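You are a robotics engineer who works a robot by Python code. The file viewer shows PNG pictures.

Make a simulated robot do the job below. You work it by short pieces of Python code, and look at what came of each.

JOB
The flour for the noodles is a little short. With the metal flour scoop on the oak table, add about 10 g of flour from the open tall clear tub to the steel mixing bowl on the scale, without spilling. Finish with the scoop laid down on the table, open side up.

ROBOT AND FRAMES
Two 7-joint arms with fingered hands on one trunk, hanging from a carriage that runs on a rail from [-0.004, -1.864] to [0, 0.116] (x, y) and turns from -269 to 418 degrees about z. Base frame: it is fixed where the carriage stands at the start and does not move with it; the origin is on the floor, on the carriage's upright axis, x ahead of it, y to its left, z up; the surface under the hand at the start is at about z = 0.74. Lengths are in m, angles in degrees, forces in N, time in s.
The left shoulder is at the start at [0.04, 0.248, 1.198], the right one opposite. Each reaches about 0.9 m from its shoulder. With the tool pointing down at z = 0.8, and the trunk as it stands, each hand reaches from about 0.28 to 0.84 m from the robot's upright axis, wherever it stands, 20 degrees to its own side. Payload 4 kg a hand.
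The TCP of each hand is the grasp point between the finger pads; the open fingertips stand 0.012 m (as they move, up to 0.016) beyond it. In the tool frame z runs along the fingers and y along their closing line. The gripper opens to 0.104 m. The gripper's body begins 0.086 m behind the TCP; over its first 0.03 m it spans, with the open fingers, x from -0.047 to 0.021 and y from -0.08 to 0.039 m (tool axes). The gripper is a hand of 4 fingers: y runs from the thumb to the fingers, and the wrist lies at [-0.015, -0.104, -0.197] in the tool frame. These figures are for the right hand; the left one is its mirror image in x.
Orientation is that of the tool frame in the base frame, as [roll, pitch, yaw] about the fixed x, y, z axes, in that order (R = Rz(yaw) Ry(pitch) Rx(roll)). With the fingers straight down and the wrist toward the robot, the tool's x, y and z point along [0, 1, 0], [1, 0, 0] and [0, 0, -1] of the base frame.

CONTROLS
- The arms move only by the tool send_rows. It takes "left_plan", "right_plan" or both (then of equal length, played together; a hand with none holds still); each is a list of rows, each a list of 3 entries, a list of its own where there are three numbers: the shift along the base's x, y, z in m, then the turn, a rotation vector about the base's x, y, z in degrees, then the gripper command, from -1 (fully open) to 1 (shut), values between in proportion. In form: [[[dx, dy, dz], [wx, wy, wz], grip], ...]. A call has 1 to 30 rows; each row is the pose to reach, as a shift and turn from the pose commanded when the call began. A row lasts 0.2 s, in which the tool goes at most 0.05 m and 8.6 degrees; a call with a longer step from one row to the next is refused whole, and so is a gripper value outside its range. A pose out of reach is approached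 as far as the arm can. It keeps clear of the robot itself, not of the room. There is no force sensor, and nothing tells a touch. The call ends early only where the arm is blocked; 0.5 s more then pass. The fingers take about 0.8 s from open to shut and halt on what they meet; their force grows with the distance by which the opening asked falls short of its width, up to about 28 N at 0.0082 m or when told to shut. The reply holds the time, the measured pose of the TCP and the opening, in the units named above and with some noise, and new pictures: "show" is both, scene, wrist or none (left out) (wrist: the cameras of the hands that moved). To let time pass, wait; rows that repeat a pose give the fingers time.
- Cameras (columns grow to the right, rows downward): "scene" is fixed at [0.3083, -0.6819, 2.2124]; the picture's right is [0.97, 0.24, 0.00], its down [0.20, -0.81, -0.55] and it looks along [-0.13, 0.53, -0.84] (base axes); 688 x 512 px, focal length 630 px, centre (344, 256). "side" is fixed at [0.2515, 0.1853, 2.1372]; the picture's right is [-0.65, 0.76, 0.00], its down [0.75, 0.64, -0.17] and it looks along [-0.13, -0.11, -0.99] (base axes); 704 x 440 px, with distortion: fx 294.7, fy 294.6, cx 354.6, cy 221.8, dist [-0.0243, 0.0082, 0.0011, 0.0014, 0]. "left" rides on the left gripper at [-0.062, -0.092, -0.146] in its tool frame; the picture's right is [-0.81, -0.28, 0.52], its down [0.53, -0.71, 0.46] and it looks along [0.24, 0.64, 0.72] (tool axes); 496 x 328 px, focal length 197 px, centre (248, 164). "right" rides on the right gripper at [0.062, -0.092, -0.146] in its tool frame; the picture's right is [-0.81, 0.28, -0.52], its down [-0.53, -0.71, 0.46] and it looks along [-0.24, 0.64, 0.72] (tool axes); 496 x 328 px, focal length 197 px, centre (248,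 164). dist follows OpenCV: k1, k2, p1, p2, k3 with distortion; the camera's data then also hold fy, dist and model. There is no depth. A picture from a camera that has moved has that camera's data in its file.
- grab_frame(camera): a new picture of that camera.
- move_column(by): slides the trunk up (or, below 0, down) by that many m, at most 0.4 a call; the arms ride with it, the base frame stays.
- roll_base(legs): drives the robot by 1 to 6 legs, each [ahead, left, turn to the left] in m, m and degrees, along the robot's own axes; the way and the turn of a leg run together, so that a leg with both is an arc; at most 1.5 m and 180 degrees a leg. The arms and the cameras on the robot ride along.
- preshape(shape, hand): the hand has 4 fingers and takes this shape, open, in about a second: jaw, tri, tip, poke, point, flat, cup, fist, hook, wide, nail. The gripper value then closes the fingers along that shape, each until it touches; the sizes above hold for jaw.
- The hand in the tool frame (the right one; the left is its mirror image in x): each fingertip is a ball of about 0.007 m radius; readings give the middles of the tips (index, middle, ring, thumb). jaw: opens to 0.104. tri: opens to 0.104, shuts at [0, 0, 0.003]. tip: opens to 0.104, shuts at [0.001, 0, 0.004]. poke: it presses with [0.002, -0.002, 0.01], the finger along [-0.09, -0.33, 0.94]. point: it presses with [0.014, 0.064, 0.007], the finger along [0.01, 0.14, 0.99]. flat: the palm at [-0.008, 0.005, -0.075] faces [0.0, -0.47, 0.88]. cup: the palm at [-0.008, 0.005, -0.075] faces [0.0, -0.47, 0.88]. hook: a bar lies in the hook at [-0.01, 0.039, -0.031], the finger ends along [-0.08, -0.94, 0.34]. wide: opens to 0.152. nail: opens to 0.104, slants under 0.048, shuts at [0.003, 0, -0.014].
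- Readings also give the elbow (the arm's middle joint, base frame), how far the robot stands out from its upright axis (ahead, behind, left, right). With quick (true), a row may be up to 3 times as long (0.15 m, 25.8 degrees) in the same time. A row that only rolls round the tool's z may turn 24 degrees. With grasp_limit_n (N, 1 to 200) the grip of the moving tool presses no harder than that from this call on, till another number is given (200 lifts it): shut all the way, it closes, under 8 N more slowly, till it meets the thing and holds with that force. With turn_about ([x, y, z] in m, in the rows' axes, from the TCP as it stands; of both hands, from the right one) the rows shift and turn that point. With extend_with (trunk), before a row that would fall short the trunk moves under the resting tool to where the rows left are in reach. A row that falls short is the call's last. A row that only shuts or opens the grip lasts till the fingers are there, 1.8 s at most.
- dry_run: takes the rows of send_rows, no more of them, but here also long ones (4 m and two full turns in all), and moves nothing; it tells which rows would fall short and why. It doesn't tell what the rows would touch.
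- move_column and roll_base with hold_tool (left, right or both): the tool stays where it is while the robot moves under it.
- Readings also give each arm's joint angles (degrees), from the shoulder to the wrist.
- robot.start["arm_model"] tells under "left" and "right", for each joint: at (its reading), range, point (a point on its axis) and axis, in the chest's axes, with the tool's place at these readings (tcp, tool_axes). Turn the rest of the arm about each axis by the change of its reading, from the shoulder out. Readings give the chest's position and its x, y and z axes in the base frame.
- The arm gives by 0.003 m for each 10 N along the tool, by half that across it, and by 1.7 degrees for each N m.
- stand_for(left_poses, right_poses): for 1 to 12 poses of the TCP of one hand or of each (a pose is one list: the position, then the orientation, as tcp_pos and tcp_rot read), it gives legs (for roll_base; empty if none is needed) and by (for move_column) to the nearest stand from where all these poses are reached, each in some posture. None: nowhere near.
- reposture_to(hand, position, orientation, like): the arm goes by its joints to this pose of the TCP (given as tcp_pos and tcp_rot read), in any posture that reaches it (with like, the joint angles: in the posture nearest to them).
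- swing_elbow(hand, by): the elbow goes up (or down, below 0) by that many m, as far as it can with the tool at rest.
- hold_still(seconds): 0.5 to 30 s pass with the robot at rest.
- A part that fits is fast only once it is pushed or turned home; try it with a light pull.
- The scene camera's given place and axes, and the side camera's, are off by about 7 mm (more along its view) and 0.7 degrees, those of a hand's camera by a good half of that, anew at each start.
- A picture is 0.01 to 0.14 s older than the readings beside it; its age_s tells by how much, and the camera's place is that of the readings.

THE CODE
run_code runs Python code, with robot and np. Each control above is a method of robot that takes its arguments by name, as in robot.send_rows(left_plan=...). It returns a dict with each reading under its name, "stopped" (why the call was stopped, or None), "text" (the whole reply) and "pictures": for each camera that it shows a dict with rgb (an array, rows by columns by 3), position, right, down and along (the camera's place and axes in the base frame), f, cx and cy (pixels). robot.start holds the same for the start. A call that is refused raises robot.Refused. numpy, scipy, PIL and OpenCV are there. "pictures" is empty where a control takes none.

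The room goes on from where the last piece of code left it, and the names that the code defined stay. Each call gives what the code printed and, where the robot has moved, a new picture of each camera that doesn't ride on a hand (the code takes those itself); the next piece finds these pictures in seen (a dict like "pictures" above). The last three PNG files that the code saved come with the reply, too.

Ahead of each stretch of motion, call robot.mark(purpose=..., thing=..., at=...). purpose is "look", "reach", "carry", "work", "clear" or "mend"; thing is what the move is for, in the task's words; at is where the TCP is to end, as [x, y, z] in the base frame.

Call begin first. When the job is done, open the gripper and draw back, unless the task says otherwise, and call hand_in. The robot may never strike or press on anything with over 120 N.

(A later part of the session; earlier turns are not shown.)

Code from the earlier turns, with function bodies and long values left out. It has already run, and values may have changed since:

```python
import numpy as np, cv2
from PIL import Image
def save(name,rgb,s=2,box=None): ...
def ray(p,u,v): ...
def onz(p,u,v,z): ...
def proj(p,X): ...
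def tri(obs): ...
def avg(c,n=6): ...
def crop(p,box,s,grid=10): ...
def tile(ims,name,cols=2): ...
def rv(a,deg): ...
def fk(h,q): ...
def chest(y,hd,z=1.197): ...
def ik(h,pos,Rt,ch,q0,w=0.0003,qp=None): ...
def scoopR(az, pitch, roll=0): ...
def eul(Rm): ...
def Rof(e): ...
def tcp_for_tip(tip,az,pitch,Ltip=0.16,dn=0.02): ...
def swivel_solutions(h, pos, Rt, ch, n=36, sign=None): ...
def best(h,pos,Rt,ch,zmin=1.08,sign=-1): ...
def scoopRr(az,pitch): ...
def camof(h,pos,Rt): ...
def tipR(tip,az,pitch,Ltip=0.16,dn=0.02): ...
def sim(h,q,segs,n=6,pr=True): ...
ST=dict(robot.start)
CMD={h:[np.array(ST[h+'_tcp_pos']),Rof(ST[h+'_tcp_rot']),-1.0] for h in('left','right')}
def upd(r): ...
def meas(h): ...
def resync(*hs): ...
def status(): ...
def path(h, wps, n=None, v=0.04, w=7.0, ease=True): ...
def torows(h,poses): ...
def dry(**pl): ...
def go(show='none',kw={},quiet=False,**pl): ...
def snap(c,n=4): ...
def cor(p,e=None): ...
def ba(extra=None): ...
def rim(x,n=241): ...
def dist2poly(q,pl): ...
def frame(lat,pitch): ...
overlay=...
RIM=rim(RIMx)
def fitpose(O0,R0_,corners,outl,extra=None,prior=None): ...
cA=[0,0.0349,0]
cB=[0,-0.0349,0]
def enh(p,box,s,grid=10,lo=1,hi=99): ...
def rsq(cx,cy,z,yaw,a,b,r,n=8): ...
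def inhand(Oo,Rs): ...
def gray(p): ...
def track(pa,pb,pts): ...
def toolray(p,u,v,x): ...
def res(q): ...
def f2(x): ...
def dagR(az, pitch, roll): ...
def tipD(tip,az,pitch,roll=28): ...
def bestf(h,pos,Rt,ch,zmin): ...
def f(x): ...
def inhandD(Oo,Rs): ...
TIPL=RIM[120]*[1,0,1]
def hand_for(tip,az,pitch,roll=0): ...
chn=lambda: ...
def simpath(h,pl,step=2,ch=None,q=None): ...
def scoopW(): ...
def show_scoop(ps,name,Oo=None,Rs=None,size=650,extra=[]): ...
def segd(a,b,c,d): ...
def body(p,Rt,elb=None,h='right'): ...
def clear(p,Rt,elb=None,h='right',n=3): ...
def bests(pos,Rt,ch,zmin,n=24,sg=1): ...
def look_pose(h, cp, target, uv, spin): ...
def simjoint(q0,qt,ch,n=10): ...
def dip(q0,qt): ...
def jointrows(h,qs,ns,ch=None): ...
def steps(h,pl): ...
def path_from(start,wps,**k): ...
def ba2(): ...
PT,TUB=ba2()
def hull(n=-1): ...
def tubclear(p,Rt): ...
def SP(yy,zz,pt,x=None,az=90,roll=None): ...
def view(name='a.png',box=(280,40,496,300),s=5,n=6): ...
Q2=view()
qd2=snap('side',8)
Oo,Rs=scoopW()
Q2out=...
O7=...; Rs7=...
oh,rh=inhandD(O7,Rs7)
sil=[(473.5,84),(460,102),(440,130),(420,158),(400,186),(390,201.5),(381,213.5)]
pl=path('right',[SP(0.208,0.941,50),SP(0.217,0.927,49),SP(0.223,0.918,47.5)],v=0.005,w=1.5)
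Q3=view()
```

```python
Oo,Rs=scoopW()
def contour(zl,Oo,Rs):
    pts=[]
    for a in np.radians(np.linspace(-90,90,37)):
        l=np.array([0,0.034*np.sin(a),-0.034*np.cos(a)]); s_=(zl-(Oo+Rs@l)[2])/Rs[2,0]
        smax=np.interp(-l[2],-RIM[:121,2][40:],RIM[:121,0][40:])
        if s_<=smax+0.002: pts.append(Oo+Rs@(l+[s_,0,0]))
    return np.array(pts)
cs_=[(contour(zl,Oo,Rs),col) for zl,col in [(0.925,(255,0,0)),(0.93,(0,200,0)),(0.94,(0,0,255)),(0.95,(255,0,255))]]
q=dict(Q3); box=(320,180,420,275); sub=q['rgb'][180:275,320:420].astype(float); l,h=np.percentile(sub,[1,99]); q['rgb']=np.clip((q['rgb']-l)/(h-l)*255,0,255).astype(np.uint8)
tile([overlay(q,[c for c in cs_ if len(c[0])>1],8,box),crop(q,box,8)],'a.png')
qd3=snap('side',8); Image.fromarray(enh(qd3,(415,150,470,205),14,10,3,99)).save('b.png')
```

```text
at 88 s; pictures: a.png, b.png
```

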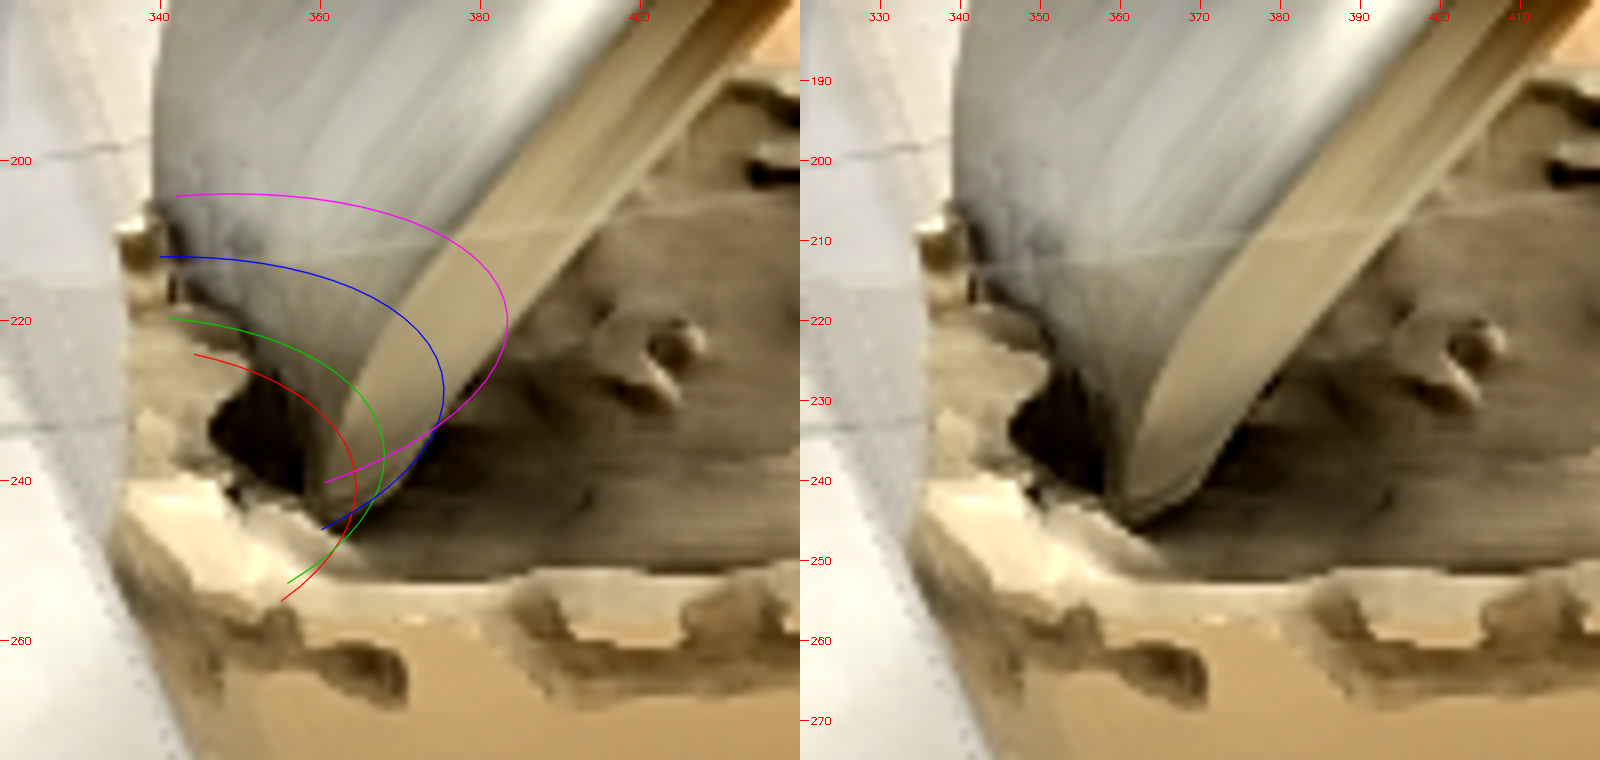

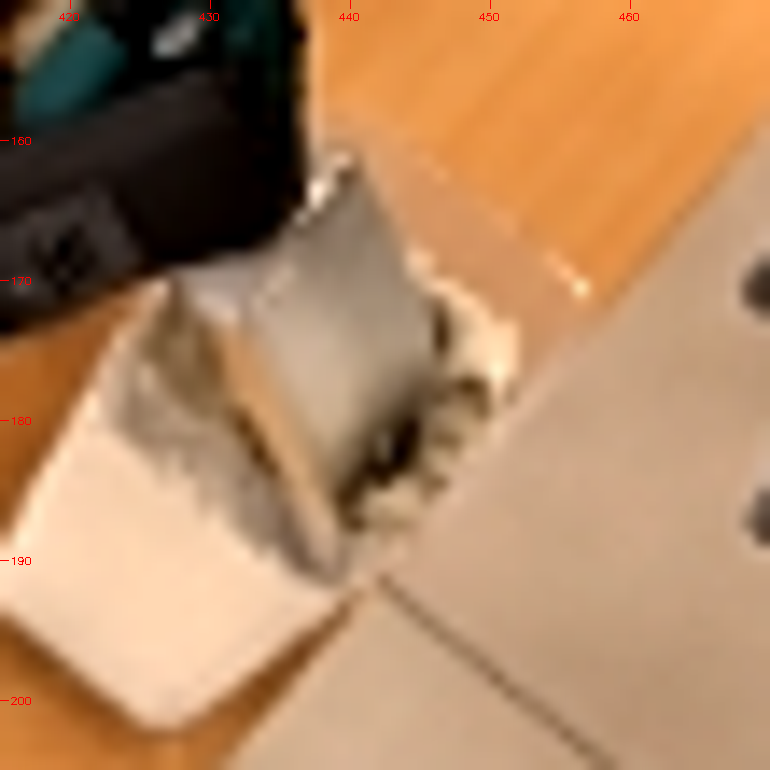

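```python
HANDP=np.array([[-0.047,y_,z_] for y_,z_ in [(0.02,-0.08),(0.0,-0.08),(-0.015,-0.09),(-0.03,-0.105),(-0.052,-0.129),(-0.06,-0.15)]]+[[-0.037,y_,z_] for y_,z_ in [(-0.024,-0.05),(-0.02,-0.07),(-0.015,-0.035)]])
def handclear(p,Rt):
    X=p+HANDP@Rt.T; rimp=rsq(*TUB,n=6); t=np.linspace(0,1,12)[:,None,None]; rimp=(rimp[:-1]+(rimp[1:]-rimp[:-1])*t).reshape(-1,3)
    o=[]
    for x in X:
        d=np.hypot(np.linalg.norm(rimp[:,:2]-x[:2],axis=1),max(x[2]-TUB[2],0)); o.append(d.min())
    return round(1000*min(o),1)
way=[(0.207,0.942,51),(0.192,0.953,56),(0.184,0.945,57),(0.198,0.923,56.5),(0.212,0.902,56),(0.2215,0.903,53),(0.2235,0.915,48.5),(0.225,0.93,43),(0.226,0.945,37.5),(0.227,0.96,31),(0.2275,0.975,24),(0.228,0.995,16),(0.226,1.02,10)]
for w_ in way:
    p,Rt,_=SP(*w_); print(w_,tubclear(p,Rt),handclear(p,Rt),clear(p,Rt,n=1))
pl=path('right',[SP(*w_) for w_ in way[:5]],v=0.008,w=2); print(len(pl),np.min([min(tubclear(p,Rt)) for p,Rt,_ in pl])); simpath('right',pl,3); r=dry(right=pl)
```

```text
(0.207, 0.942, 51) [15.8, 14.2, 14.7] 62.0 [(0.085, 'wrist', 'neck')]
(0.192, 0.953, 56) [15.9, 14.9] 81.2 [(0.106, 'fist', 'post')]
(0.184, 0.945, 57) [6.5, 14.6] 77.4 [(0.099, 'fist', 'post')]
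(0.198, 0.923, 56.5) [5.4, 14.1] 51.9 [(0.08, 'fist', 'post')]
(0.212, 0.902, 56) [13.7, 4.5, 13.9] 27.5 [(0.066, 'fist', 'post')]
(0.2215, 0.903, 53) [5.8, 6.4, 14.8] 23.1 [(0.064, 'fist', 'post')]
(0.2235, 0.915, 48.5) [5.5, 4.9, 14.8] 29.4 [(0.061, 'wrist', 'neck')]
(0.225, 0.93, 43) [5.8, 4.9, 14.8] 37.5 [(0.057, 'wrist', 'neck')]
(0.226, 0.945, 37.5) [6.4, 5.9, 14.9] 45.0 [(0.053, 'wrist', 'neck')]
(0.227, 0.96, 31) [6.8, 6.7, 15.1] 50.8 [(0.046, 'wrist', 'neck')]
(0.2275, 0.975, 24) [7.6, 8.0, 16.7] 55.3 [(0.039, 'wrist', 'neck')]
(0.228, 0.995, 16) [8.1, 13.5, 22.9] 60.3 [(0.033, 'wrist', 'neck')]
(0.226, 1.02, 10) [21.9, 27.7, 34.3] 69.9 [(0.037, 'wrist', 'neck')]
18 4.5
2 [ 69.  20. -99. 111. 126.  43. -12.] 0.0 33 elb [0.23 0.14 1.08] wr [-0.11  0.06  1.03] cam [-0.16  0.    1.08]
5 [ 72.  20. -97. 113. 132.  44. -15.] 0.0 31 elb [0.23 0.14 1.09] wr [-0.11  0.05  1.05] cam [-0.16 -0.    1.11]
8 [ 73.  20. -96. 116. 140.  45. -16.] 0.0 24 elb [0.23 0.15 1.1 ] wr [-0.11  0.04  1.07] cam [-0.16 -0.    1.14]
11 [ 71.  20. -97. 114. 136.  44. -13.] 0.0 28 elb [0.23 0.14 1.09] wr [-0.11  0.05  1.05] cam [-0.16  0.    1.12]
14 [ 69.  21. -97. 111. 131.  42. -10.] 0.0 33 elb [0.23 0.14 1.08] wr [-0.11  0.06  1.03] cam [-0.16  0.02  1.09]
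17 [ 68.  21. -97. 109. 129.  41.  -8.] 0.0 35 elb [0.23 0.14 1.08] wr [-0.11  0.06  1.02] cam [-0.16  0.02  1.09]
every row is in reach
right fingertips at the last pose, as now bent (base frame): [[-0.261, 0.105, 1.075], [-0.254, 0.115, 1.061], [-0.248, 0.127, 1.05], [-0.294, 0.119, 1.139]]
at 92 s; pictures: scene, side
```

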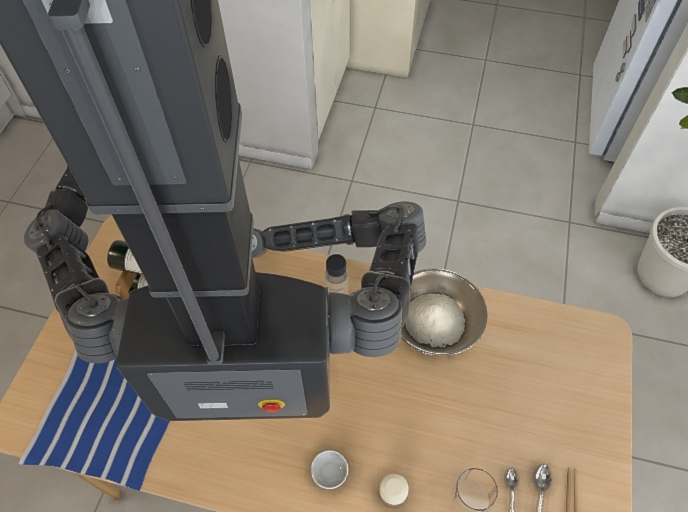

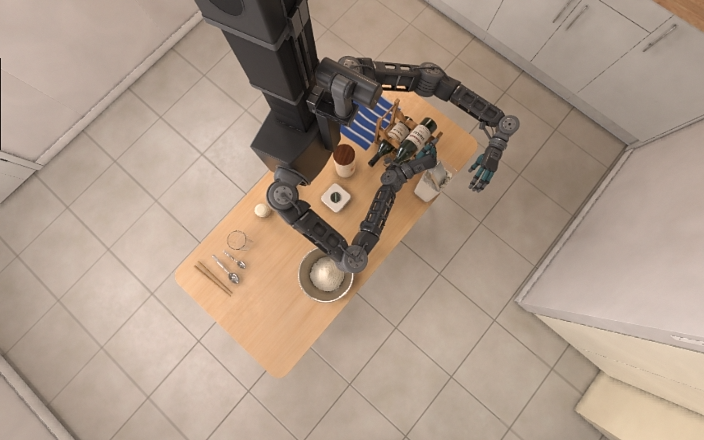

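```python
way=[(0.207,0.942,51),(0.192,0.953,56),(0.184,0.945,58),(0.1975,0.923,57.5),(0.212,0.901,57)]
pl=path('right',[SP(*w_) for w_ in way],v=0.007,w=2)
robot.mark(purpose='work',thing='flour in the open tall clear tub',at=list(map(float,pl[-1][0])))
go(right=pl); print(ST['right_fingertips'])
Q4=view(box=(290,110,496,310),n=3)
```

```text
t 96.3 stopped None base [0.0001, -0.2681, 105.3] chest [0.0008, -0.2681, 1.1958]
left [-0.3163  0.2905  1.0314] [143.5, 11.3, 107.2] w 0.1036 q [68.5, 37.0, -60.0, 57.0, 139.3, -78.4, -70.6] elb [-0.4852, -0.0917, 1.111] err [0.0004 0.0008 0.0009] [-0.1  0.1  0. ]
right [-0.3229  0.1056  1.0641] [106.5, -56.2, -93.0] w 0.0002 q [67.9, 20.8, -96.1, 109.7, 130.7, 40.4, -9.0] elb [0.2346, 0.1391, 1.0757] err [ 0.0005 -0.0003  0.0001] [-0.3 -0.4 -0. ]
[[0.0076, -0.0072, -0.0619], [-0.0101, -0.009, -0.0676], [-0.0274, -0.0062, -0.0743], [0.0523, 0.0475, -0.0423]]
tip [-0.2578  0.2108  0.9009] [-14.7079  57.3323  89.3661] clear [12.3, 5.8, 12.5]
at 97 s; pictures: scene, side, a.png
```

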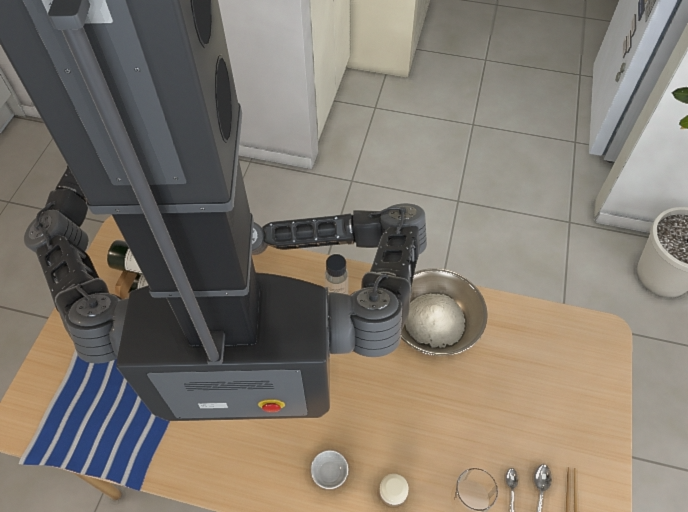

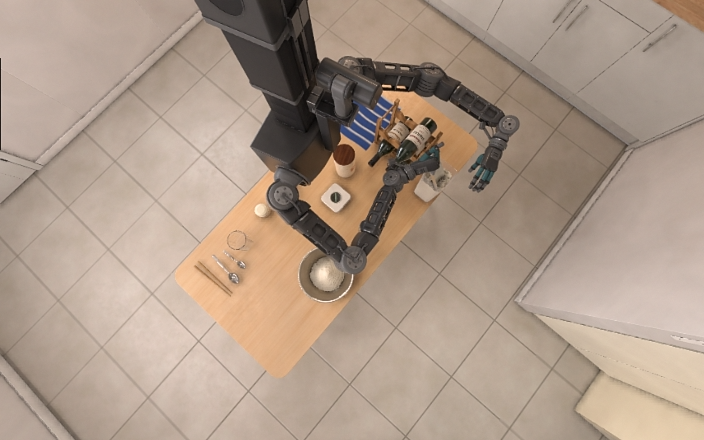

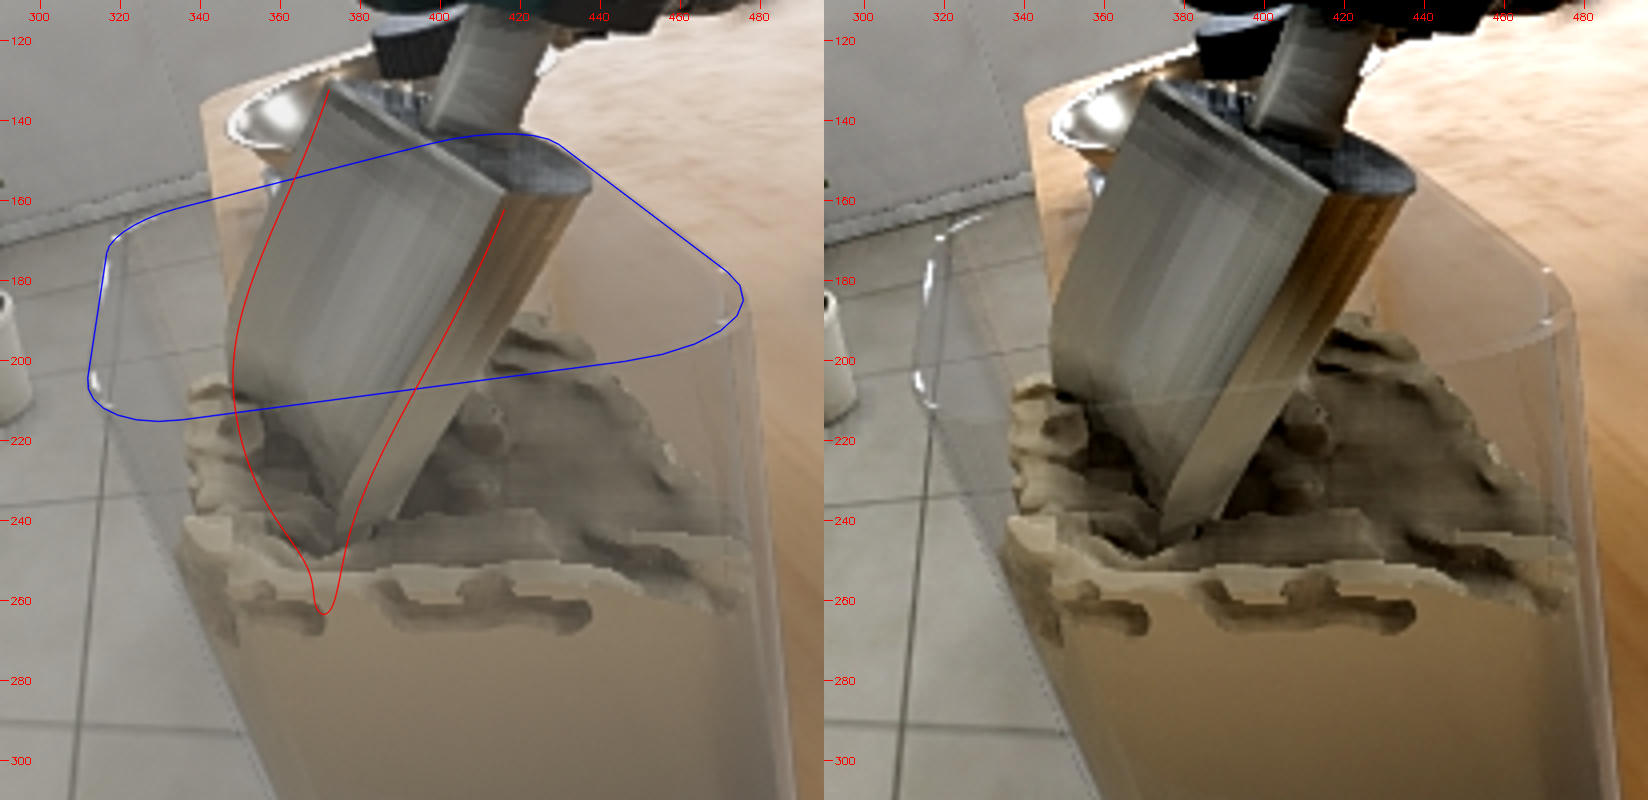

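```python
status()
import inspect
print(CMD['right'])
```

```text
t 96.3 stopped None base [0.0001, -0.2681, 105.3] chest [0.0008, -0.2681, 1.1958]
left [-0.3163  0.2905  1.0314] [143.5, 11.3, 107.2] w 0.1036 q [68.5, 37.0, -60.0, 57.0, 139.3, -78.4, -70.6] elb [-0.4852, -0.0917, 1.111] err [0.0004 0.0008 0.0009] [-0.1  0.1  0. ]
right [-0.3229  0.1056  1.0641] [106.5, -56.2, -93.0] w 0.0002 q [67.9, 20.8, -96.1, 109.7, 130.7, 40.4, -9.0] elb [0.2346, 0.1391, 1.0757] err [ 0.0005 -0.0003  0.0001] [-0.3 -0.4 -0. ]
[array([-0.3234,  0.1059,  1.064 ]), array([[-0.0232, -0.2389, -0.9708],
       [-0.5604,  0.8072, -0.1853],
       [ 0.8279,  0.5397, -0.1526]]), 1.0]
at 97 s; pictures: none, as the robot has not moved
```

```python
view('a.png')
p=snap('left',4); 
from PIL import Image
Image.fromarray(np.clip(p['rgb'],0,255).astype('uint8')).resize((992,656),Image.LANCZOS).save('b.png')
wps=[(0.2215,0.903,53),(0.2235,0.915,48.5),(0.225,0.93,43),(0.226,0.945,37.5),(0.227,0.96,31),(0.2275,0.975,24),(0.228,0.995,16),(0.226,1.02,10)]
for w in wps:
    P,R,g=SP(*w); print(w,P.round(3),tubclear(P,R),handclear(P,R))
print(scoopW())
```

```text
tip [-0.2578  0.2108  0.9009] [-14.7079  57.3323  89.3661] clear [12.3, 5.8, 12.5]
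(0.2215, 0.903, 53) [-0.323  0.104  1.058] [5.8, 6.4, 14.8] 23.1
(0.2235, 0.915, 48.5) [-0.323  0.094  1.061] [5.5, 4.9, 14.8] 29.4
(0.225, 0.93, 43) [-0.323  0.083  1.062] [5.8, 4.9, 14.8] 37.5
(0.226, 0.945, 37.5) [-0.323  0.072  1.063] [6.4, 5.9, 14.9] 45.0
(0.227, 0.96, 31) [-0.323  0.06   1.06 ] [6.8, 6.7, 15.1] 50.8
(0.2275, 0.975, 24) [-0.323  0.05   1.054] [7.6, 8.0, 16.7] 55.3
(0.228, 0.995, 16) [-0.323  0.041  1.048] [8.1, 13.5, 22.9] 60.3
(0.226, 1.02, 10) [-0.323  0.034  1.054] [21.9, 27.7, 34.3] 69.9
(array([-0.2654,  0.164 ,  1.0239]), array([[ 0.006 , -0.9695, -0.2449],
       [ 0.5397, -0.203 ,  0.817 ],
       [-0.8418, -0.137 ,  0.5221]]))
at 102 s; pictures: a.png, b.png
```

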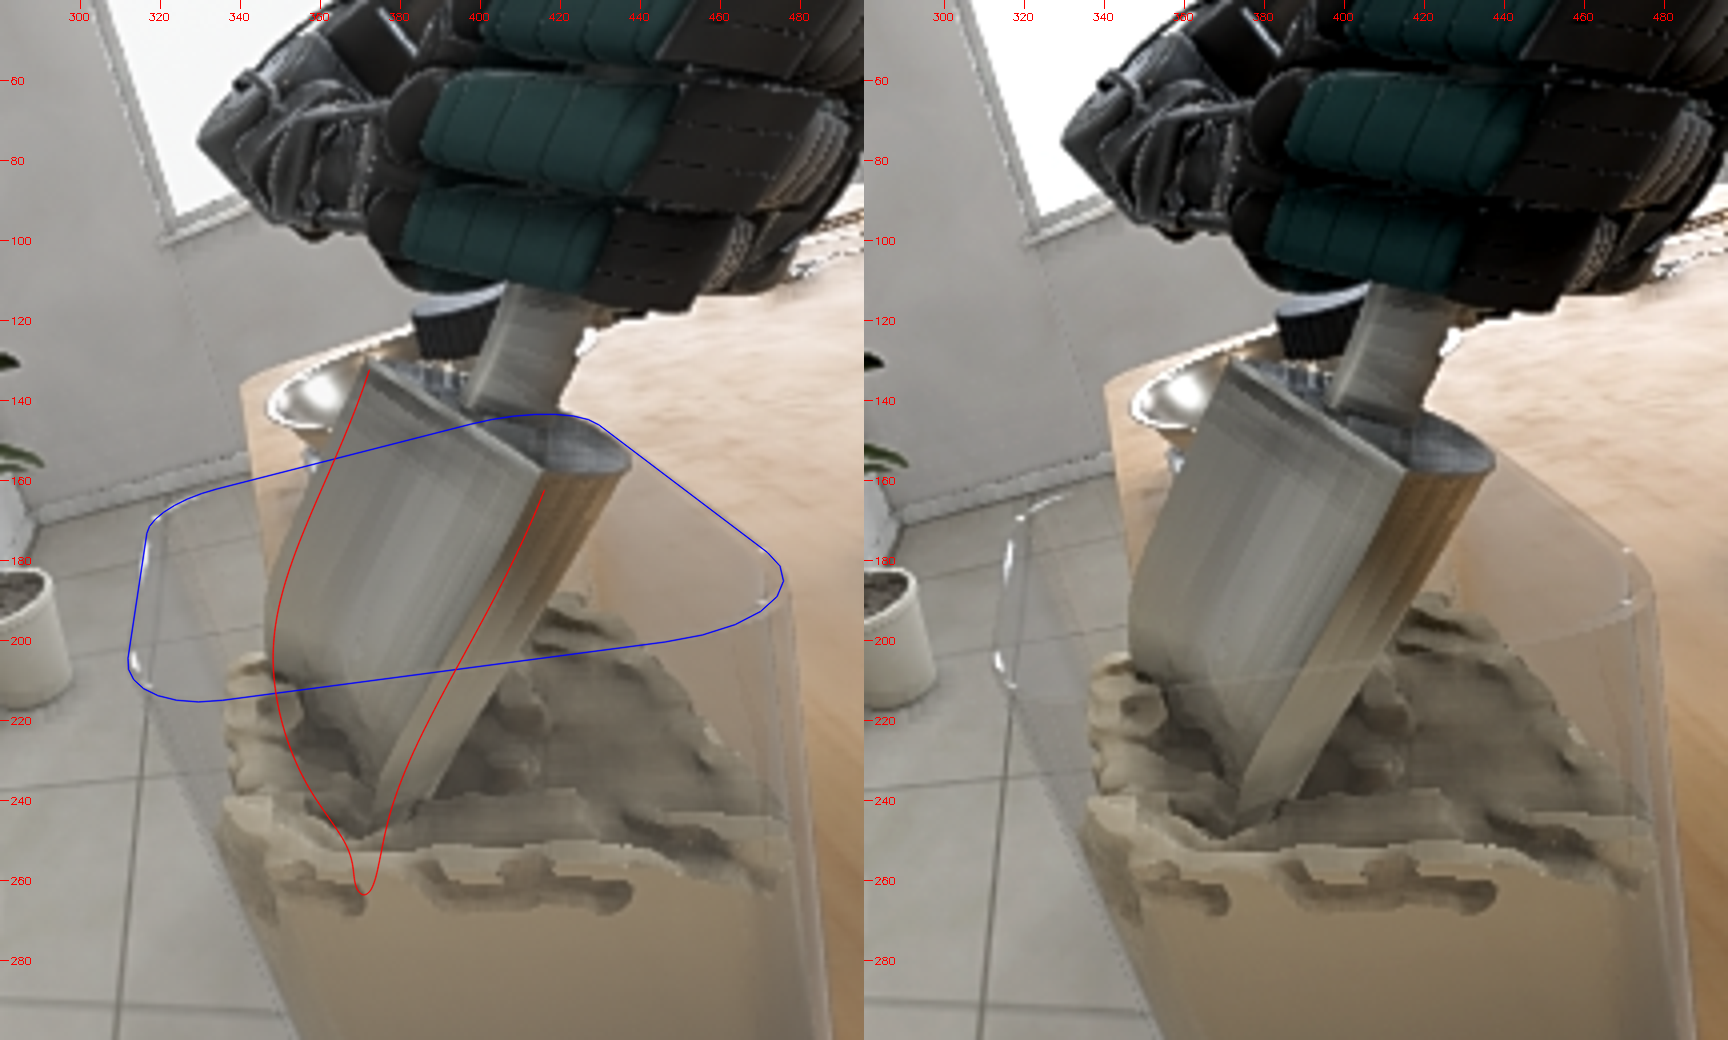

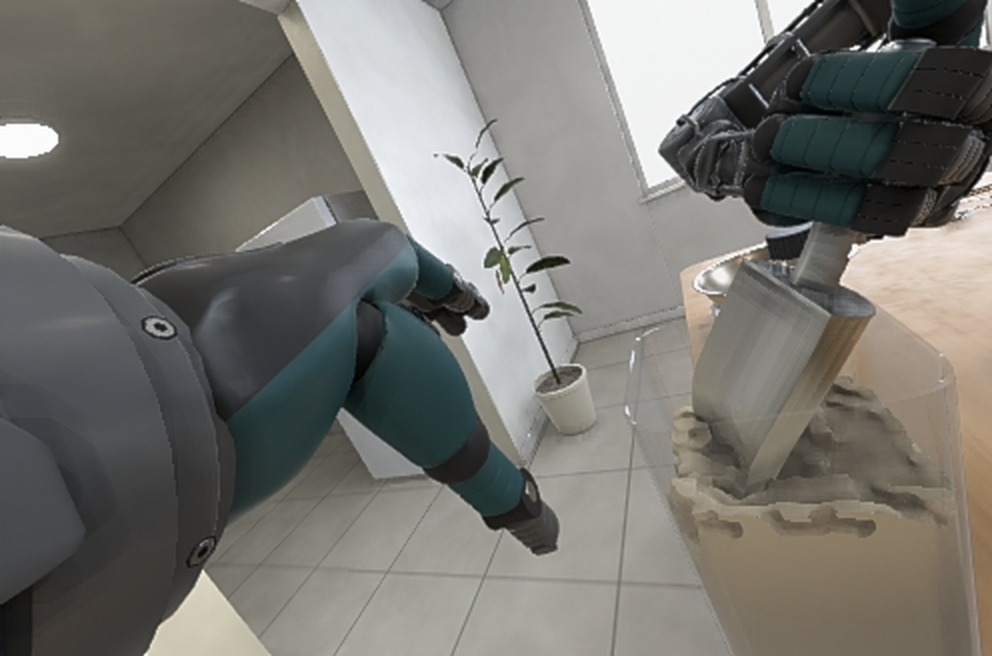

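```python
for w in [(0.213,0.893,58),(0.215,0.89,57),(0.218,0.89,55),(0.2215,0.893,54),(0.2215,0.89,55),(0.2215,0.885,56),(0.222,0.895,53),(0.222,0.90,52),(0.2225,0.905,51)]:
    P,R,g=SP(*w); print(w,P.round(3),tubclear(P,R),handclear(P,R), clear(P,R,np.array([0.2346,0.1391,1.0757])))
```

```text
(0.213, 0.893, 58) [-0.323  0.11   1.058] [11.9, 6.6, 14.2] 20.4 [(0.043, 'fore', 'bottle'), (0.064, 'fist', 'post'), (0.067, 'wrist', 'neck')]
(0.215, 0.89, 57) [-0.323  0.109  1.053] [10.5, 6.7, 14.2] 16.5 [(0.04, 'fore', 'bottle'), (0.06, 'fist', 'post'), (0.063, 'wrist', 'neck')]
(0.218, 0.89, 55) [-0.323  0.106  1.049] [8.3, 6.0, 14.4] 14.5 [(0.038, 'fore', 'bottle'), (0.057, 'fist', 'post'), (0.059, 'wrist', 'neck')]
(0.2215, 0.893, 54) [-0.323  0.107  1.05 ] [5.2, 7.8, 14.8] 15.0 [(0.038, 'fore', 'bottle'), (0.059, 'fist', 'post'), (0.06, 'wrist', 'neck')]
(0.2215, 0.89, 55) [-0.323  0.11   1.049] [4.8, 9.5, 14.7] 13.0 [(0.038, 'fore', 'bottle'), (0.059, 'fist', 'post'), (0.061, 'wrist', 'neck')]
(0.2215, 0.885, 56) [-0.323  0.113  1.046] [4.3, 11.2, 14.6] 9.3 [(0.037, 'fore', 'bottle'), (0.058, 'fist', 'post'), (0.06, 'wrist', 'neck')]
(0.222, 0.895, 53) [-0.323  0.105  1.05 ] [5.1, 6.6, 14.6] 16.0 [(0.037, 'fore', 'bottle'), (0.058, 'fist', 'post'), (0.058, 'wrist', 'neck')]
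(0.222, 0.9, 52) [-0.323  0.102  1.053] [5.6, 5.0, 14.7] 19.6 [(0.038, 'fore', 'bottle'), (0.059, 'fist', 'post'), (0.059, 'wrist', 'neck')]
(0.2225, 0.905, 51) [-0.323  0.1    1.056] [5.6, 3.9, 14.8] 23.0 [(0.039, 'fore', 'bottle'), (0.06, 'wrist', 'neck'), (0.061, 'fist', 'post')]
at 102 s; pictures: none, as the robot has not moved
```

```python
wps=[(0.216,0.894,56),(0.2205,0.895,54),(0.2222,0.903,52),(0.2235,0.915,48.5)]
pl=path('right',[SP(*w) for w in wps],v=0.006,w=2)
print(len(pl))
robot.mark(purpose='work',thing='flour in the tall clear tub',at=[float(x) for x in SP(*wps[-1])[0]])
r=go(right=pl)
view('a.png')
```

```text
7
t 104.0 stopped None base [0.0001, -0.2681, 105.3] chest [0.0009, -0.2682, 1.1958]
left [-0.3161  0.2901  1.0312] [143.5, 11.3, 107.2] w 0.1036 q [68.5, 37.0, -60.0, 57.1, 139.3, -78.3, -70.6] elb [-0.4881, -0.0885, 1.1105] err [0.0006 0.0004 0.0007] [-0.1  0.1  0. ]
right [-0.3217  0.0947  1.0603] [105.0, -47.5, -92.0] w 0.0002 q [67.1, 20.5, -97.3, 109.3, 123.1, 41.3, -11.5] elb [0.2352, 0.1364, 1.0694] err [ 0.0017  0.0003 -0.0002] [-0.1  0.2 -0.2]
tip [-0.2578  0.2232  0.9143] [-13.7172  48.6038  89.9763] clear [5.8, 4.6, 12.9]
at 105 s; pictures: scene, side, a.png
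```

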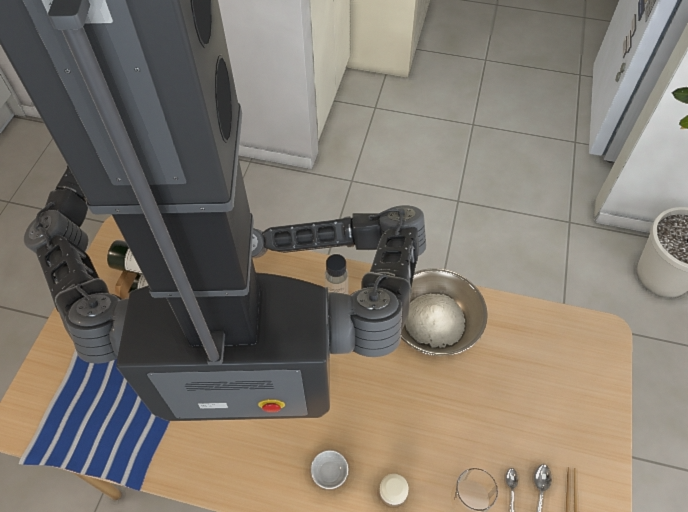

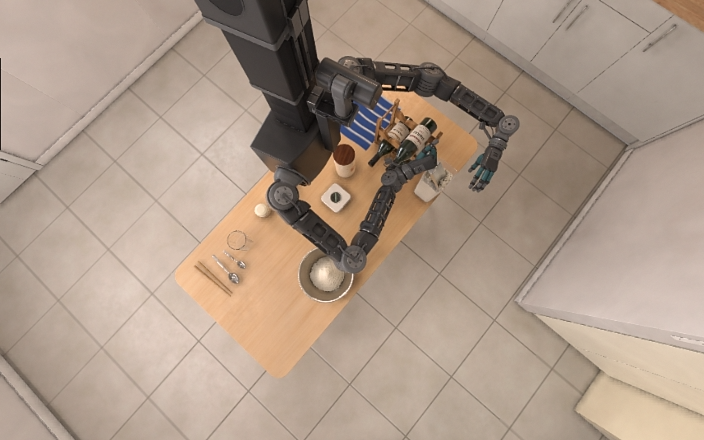

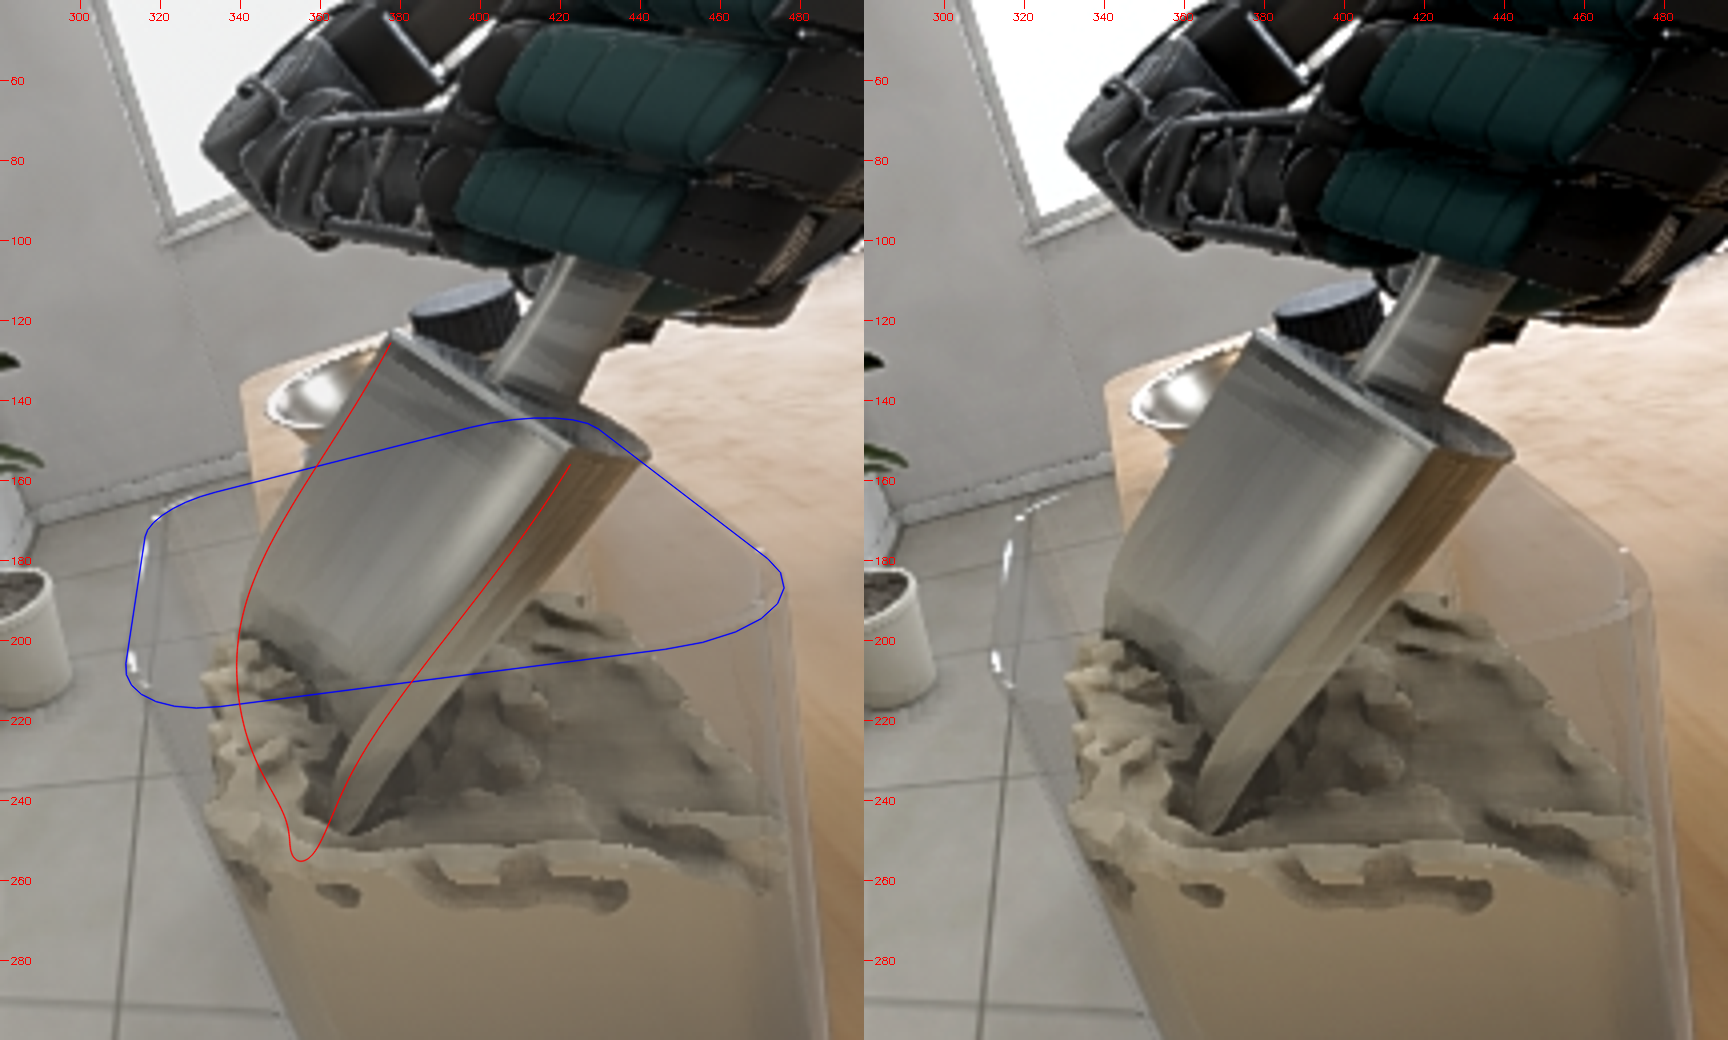

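```python
wps=[(0.2255,0.93,43),(0.227,0.945,37.5),(0.228,0.96,31),(0.2285,0.975,24)]
pl=path('right',[SP(*w) for w in wps],v=0.008,w=2.5)
print(len(pl))
robot.mark(purpose='work',thing='flour in the tall clear tub',at=[float(x) for x in SP(*wps[-1])[0]])
r=go(right=pl)
view('a.png')
```

```text
13
t 107.6 stopped None base [0.0001, -0.2681, 105.3] chest [-0.0003, -0.2692, 1.1953]
left [-0.3162  0.2902  1.0314] [143.6, 11.2, 107.2] w 0.1036 q [68.5, 37.0, -60.0, 57.1, 139.3, -78.3, -70.6] elb [-0.4881, -0.0885, 1.1105] err [0.0005 0.0005 0.0009] [-0.1  0.2 -0. ]
right [-0.3199  0.0501  1.0546] [104.3, -23.1, -91.7] w 0.0002 q [70.1, 18.6, -103.6, 110.6, 110.5, 45.5, -23.8] elb [0.2226, 0.1422, 1.0792] err [ 0.0035 -0.0006  0.0007] [-0.2  0.1 -0.3]
tip [-0.2552  0.2273  0.975 ] [-13.9065  24.1978  89.7475] clear [7.8, 8.2, 12.6]
at 108 s; pictures: scene, side, a.png
```

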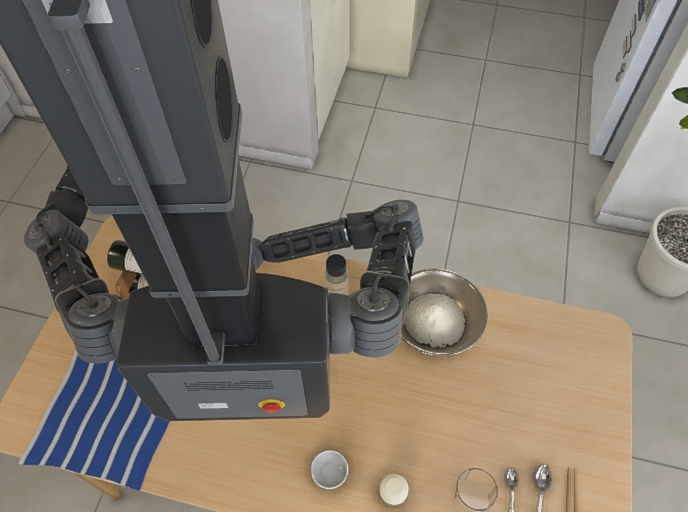

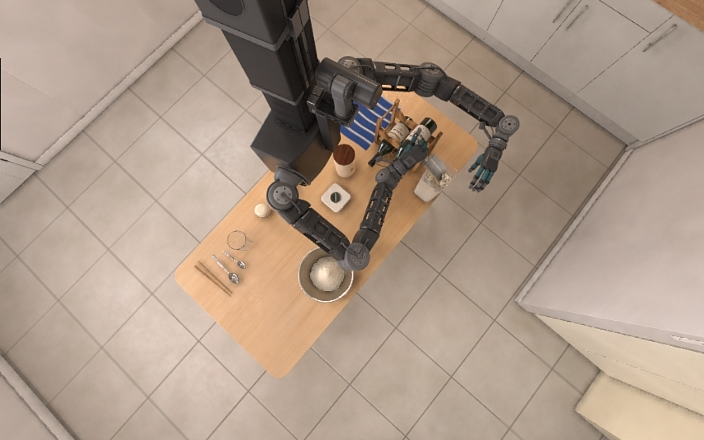

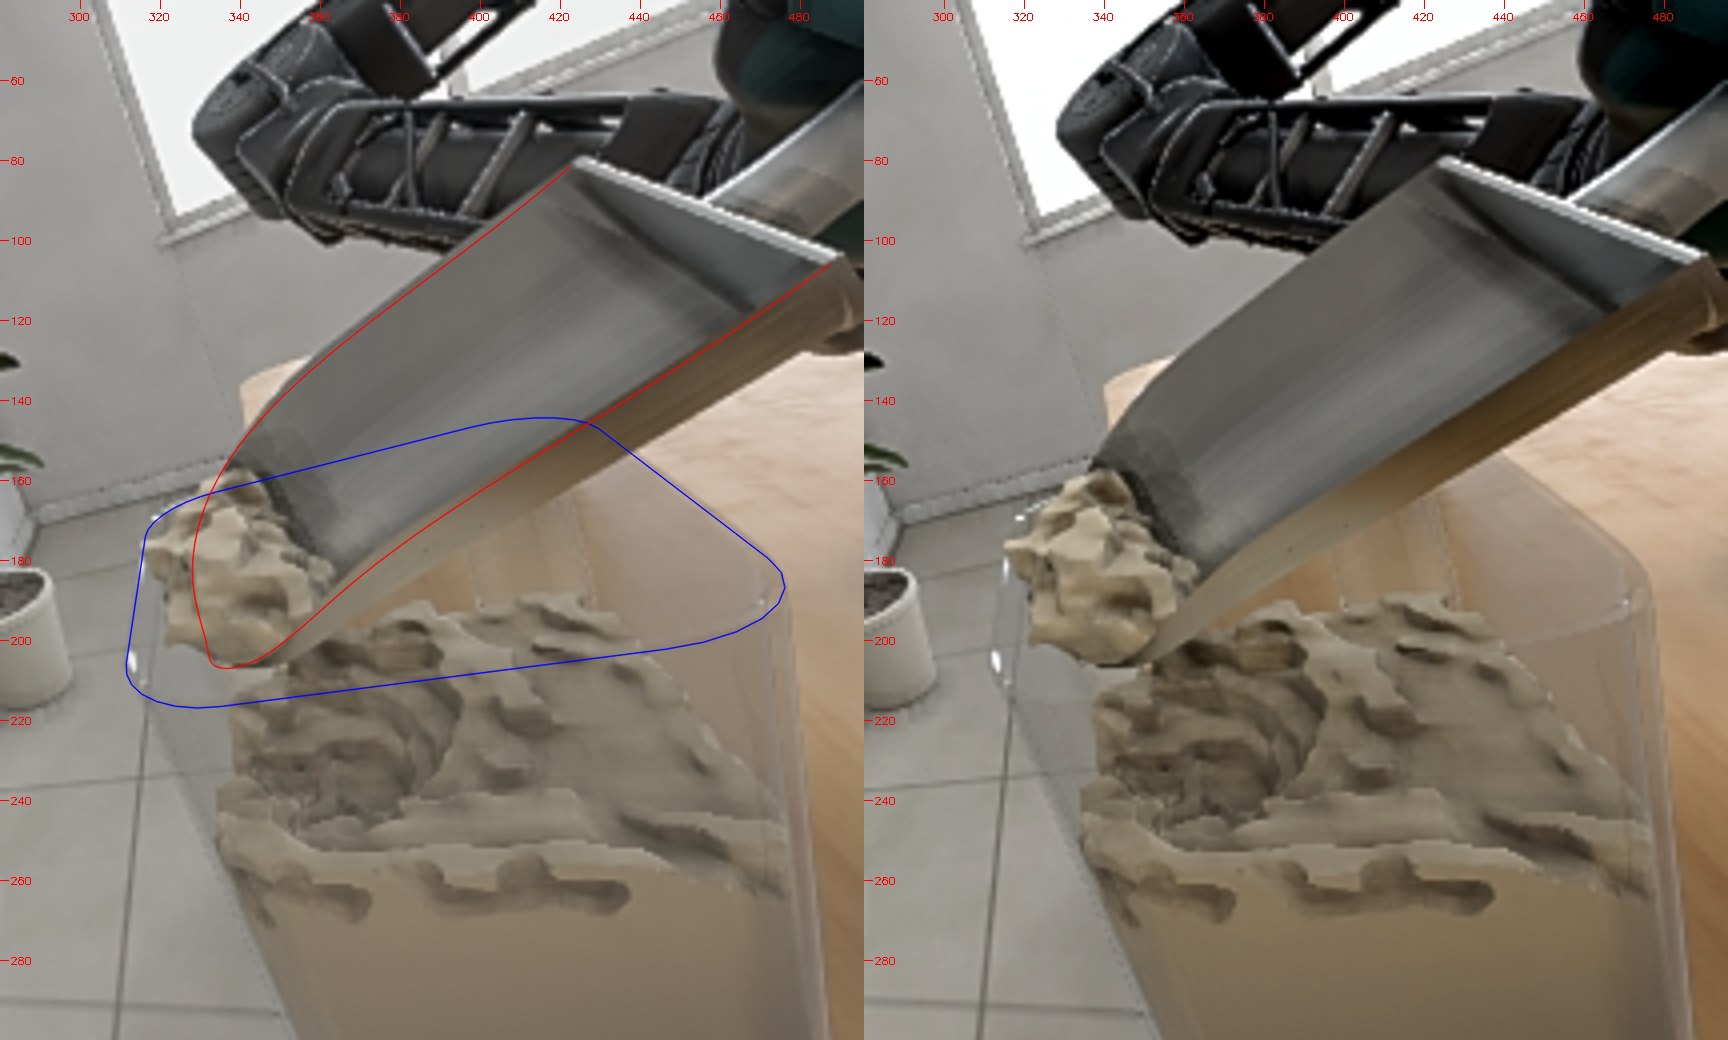

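```python
wps=[(0.2265,0.987,19),(0.221,1.003,13),(0.212,1.022,7),(0.202,1.045,0),(0.196,1.07,-8),(0.192,1.10,-16),(0.19,1.13,-24),(0.19,1.15,-30)]
for w in wps:
    P,R,g=SP(*w); print(w,P.round(3),tubclear(P,R),handclear(P,R), clear(P,R,np.array([0.2226,0.1422,1.0792])))
pl=path('right',[SP(*w) for w in wps],v=0.02,w=5)
print(len(pl)); simpath('right',pl); dry(right=pl)
```

```text
(0.2265, 0.987, 19) [-0.323  0.043  1.05 ] [9.3, 10.4, 19.7] 59.4 [(0.034, 'fore', 'bottle'), (0.034, 'wrist', 'neck'), (0.039, 'fore', 'neck')]
(0.221, 1.003, 13) [-0.323  0.031  1.047] [15.8, 14.6, 26.3] 67.7 [(0.03, 'wrist', 'neck'), (0.032, 'fore', 'bottle'), (0.035, 'fore', 'neck')]
(0.212, 1.022, 7) [-0.323  0.019  1.045] [32.7, 23.1, 31.7] 79.1 [(0.027, 'wrist', 'neck'), (0.032, 'fore', 'bottle'), (0.032, 'fore', 'neck')]
(0.202, 1.045, 0) [-0.323  0.007  1.045] [36.3, 43.4] 90.5 [(0.027, 'wrist', 'neck'), (0.032, 'fore', 'bottle'), (0.032, 'fore', 'neck')]
(0.196, 1.07, -8) [-0.323  0.003  1.043] [51.5, 60.6] 96.0 [(0.027, 'wrist', 'neck'), (0.032, 'fore', 'bottle'), (0.032, 'fore', 'neck')]
(0.192, 1.1, -16) [-0.323  0.005  1.046] [70.4, 85.8] 97.9 [(0.034, 'wrist', 'neck'), (0.035, 'fore', 'bottle'), (0.038, 'cam', 'neck')]
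(0.19, 1.13, -24) [-0.323  0.012  1.051] [85.8, 107.4] 97.1 [(0.027, 'cam', 'neck'), (0.039, 'fore', 'bottle'), (0.045, 'wrist', 'neck')]
(0.19, 1.15, -30) [-0.323  0.022  1.053] [91.5, 124.0] 94.7 [(0.02, 'cam', 'neck'), (0.042, 'fore', 'bottle'), (0.055, 'wrist', 'neck')]
14
1 [  71.   18. -104.  110.  108.   46.  -25.] 0.0 34 elb [0.22 0.14 1.08] wr [-0.11  0.04  1.  ] cam [-0.16 -0.04  1.02]
3 [  71.   17. -107.  110.  104.   46.  -31.] 0.0 34 elb [0.21 0.14 1.09] wr [-0.11  0.03  0.99] cam [-0.16 -0.05  1.  ]
5 [  73.   16. -108.  111.  102.   47.  -38.] 0.0 33 elb [0.21 0.14 1.09] wr [-0.11  0.02  0.99] cam [-0.16 -0.06  0.99]
7 [  75.   16. -110.  111.   98.   46.  -43.] 0.0 33 elb [0.2  0.15 1.1 ] wr [-0.11  0.02  0.99] cam [-0.16 -0.05  0.98]
9 [  78.   16. -111.  111.   95.   44.  -47.] 0.0 33 elb [0.2  0.15 1.12] wr [-0.11  0.03  1.  ] cam [-0.16 -0.04  0.97]
11 [  81.   16. -112.  110.   92.   43.  -49.] 0.0 34 elb [0.21 0.15 1.13] wr [-0.11  0.05  1.01] cam [-0.16 -0.02  0.97]
13 [  83.   16. -113.  109.   90.   42.  -49.] 0.0 34 elb [0.21 0.16 1.14] wr [-0.11  0.06  1.01] cam [-0.16 -0.01  0.97]
every row is in reach
right fingertips at the last pose, as now bent (base frame): [[-0.261, 0.011, 1.056], [-0.254, 0.026, 1.064], [-0.248, 0.038, 1.076], [-0.294, -0.051, 1.074]]
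at 108 s; pictures: scene, side
```

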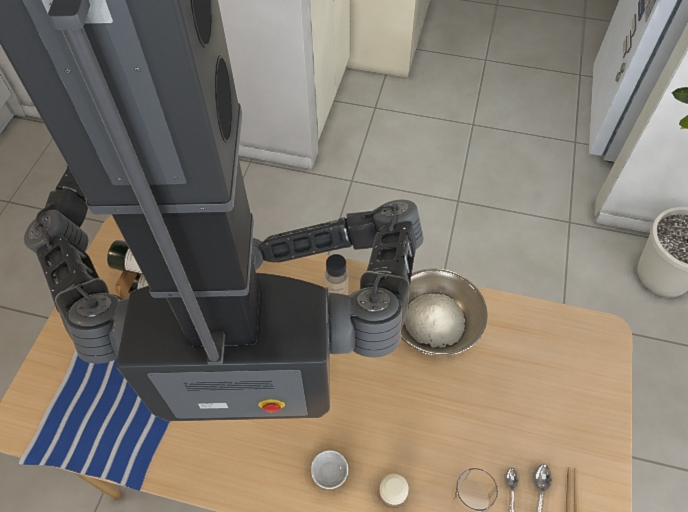

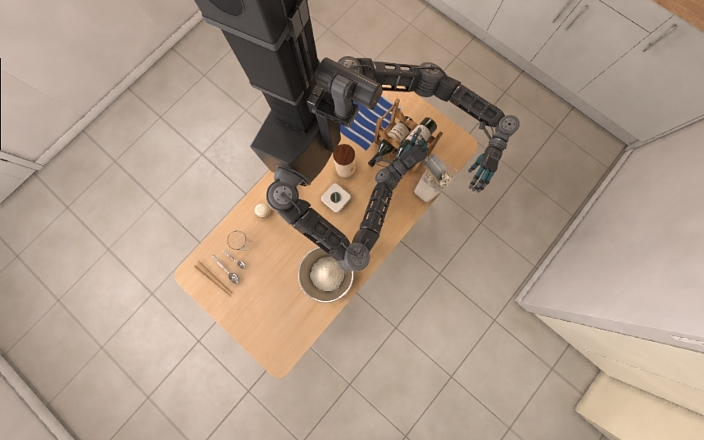

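```python
wps=[(0.2265,0.987,19),(0.221,1.004,13),(0.212,1.024,7),(0.202,1.048,0),(0.196,1.075,-8)]
pl=path('right',[SP(*w) for w in wps],v=0.012,w=3)
print(len(pl))
robot.mark(purpose='carry',thing='scoop of flour',at=[float(x) for x in SP(*wps[-1])[0]])
r=go(right=pl)
view('a.png',box=(280,0,496,260))
```

```text
14
t 111.5 stopped None base [0.0001, -0.2681, 105.3] chest [-0.0007, -0.2689, 1.197]
left [-0.3161  0.2903  1.0312] [143.4, 11.3, 107.3] w 0.1036 q [68.4, 37.0, -60.0, 57.0, 139.3, -78.3, -70.7] elb [-0.4867, -0.0896, 1.1117] err [0.0006 0.0006 0.0007] [-0.1 -0.   0.1]
right [-0.3207  0.0059  1.0472] [103.4, 8.8, -91.1] w 0.0002 q [74.9, 16.1, -109.7, 111.3, 98.3, 45.6, -42.7] elb [0.2092, 0.1466, 1.1054] err [ 0.0027  0.0025 -0.0005] [-0.3  0.2  0.3]
tip [-0.2576  0.1989  1.0733] [-13.781   -7.7141  90.2497] clear [54.7, 65.0]
at 112 s; pictures: scene, side, a.png
```

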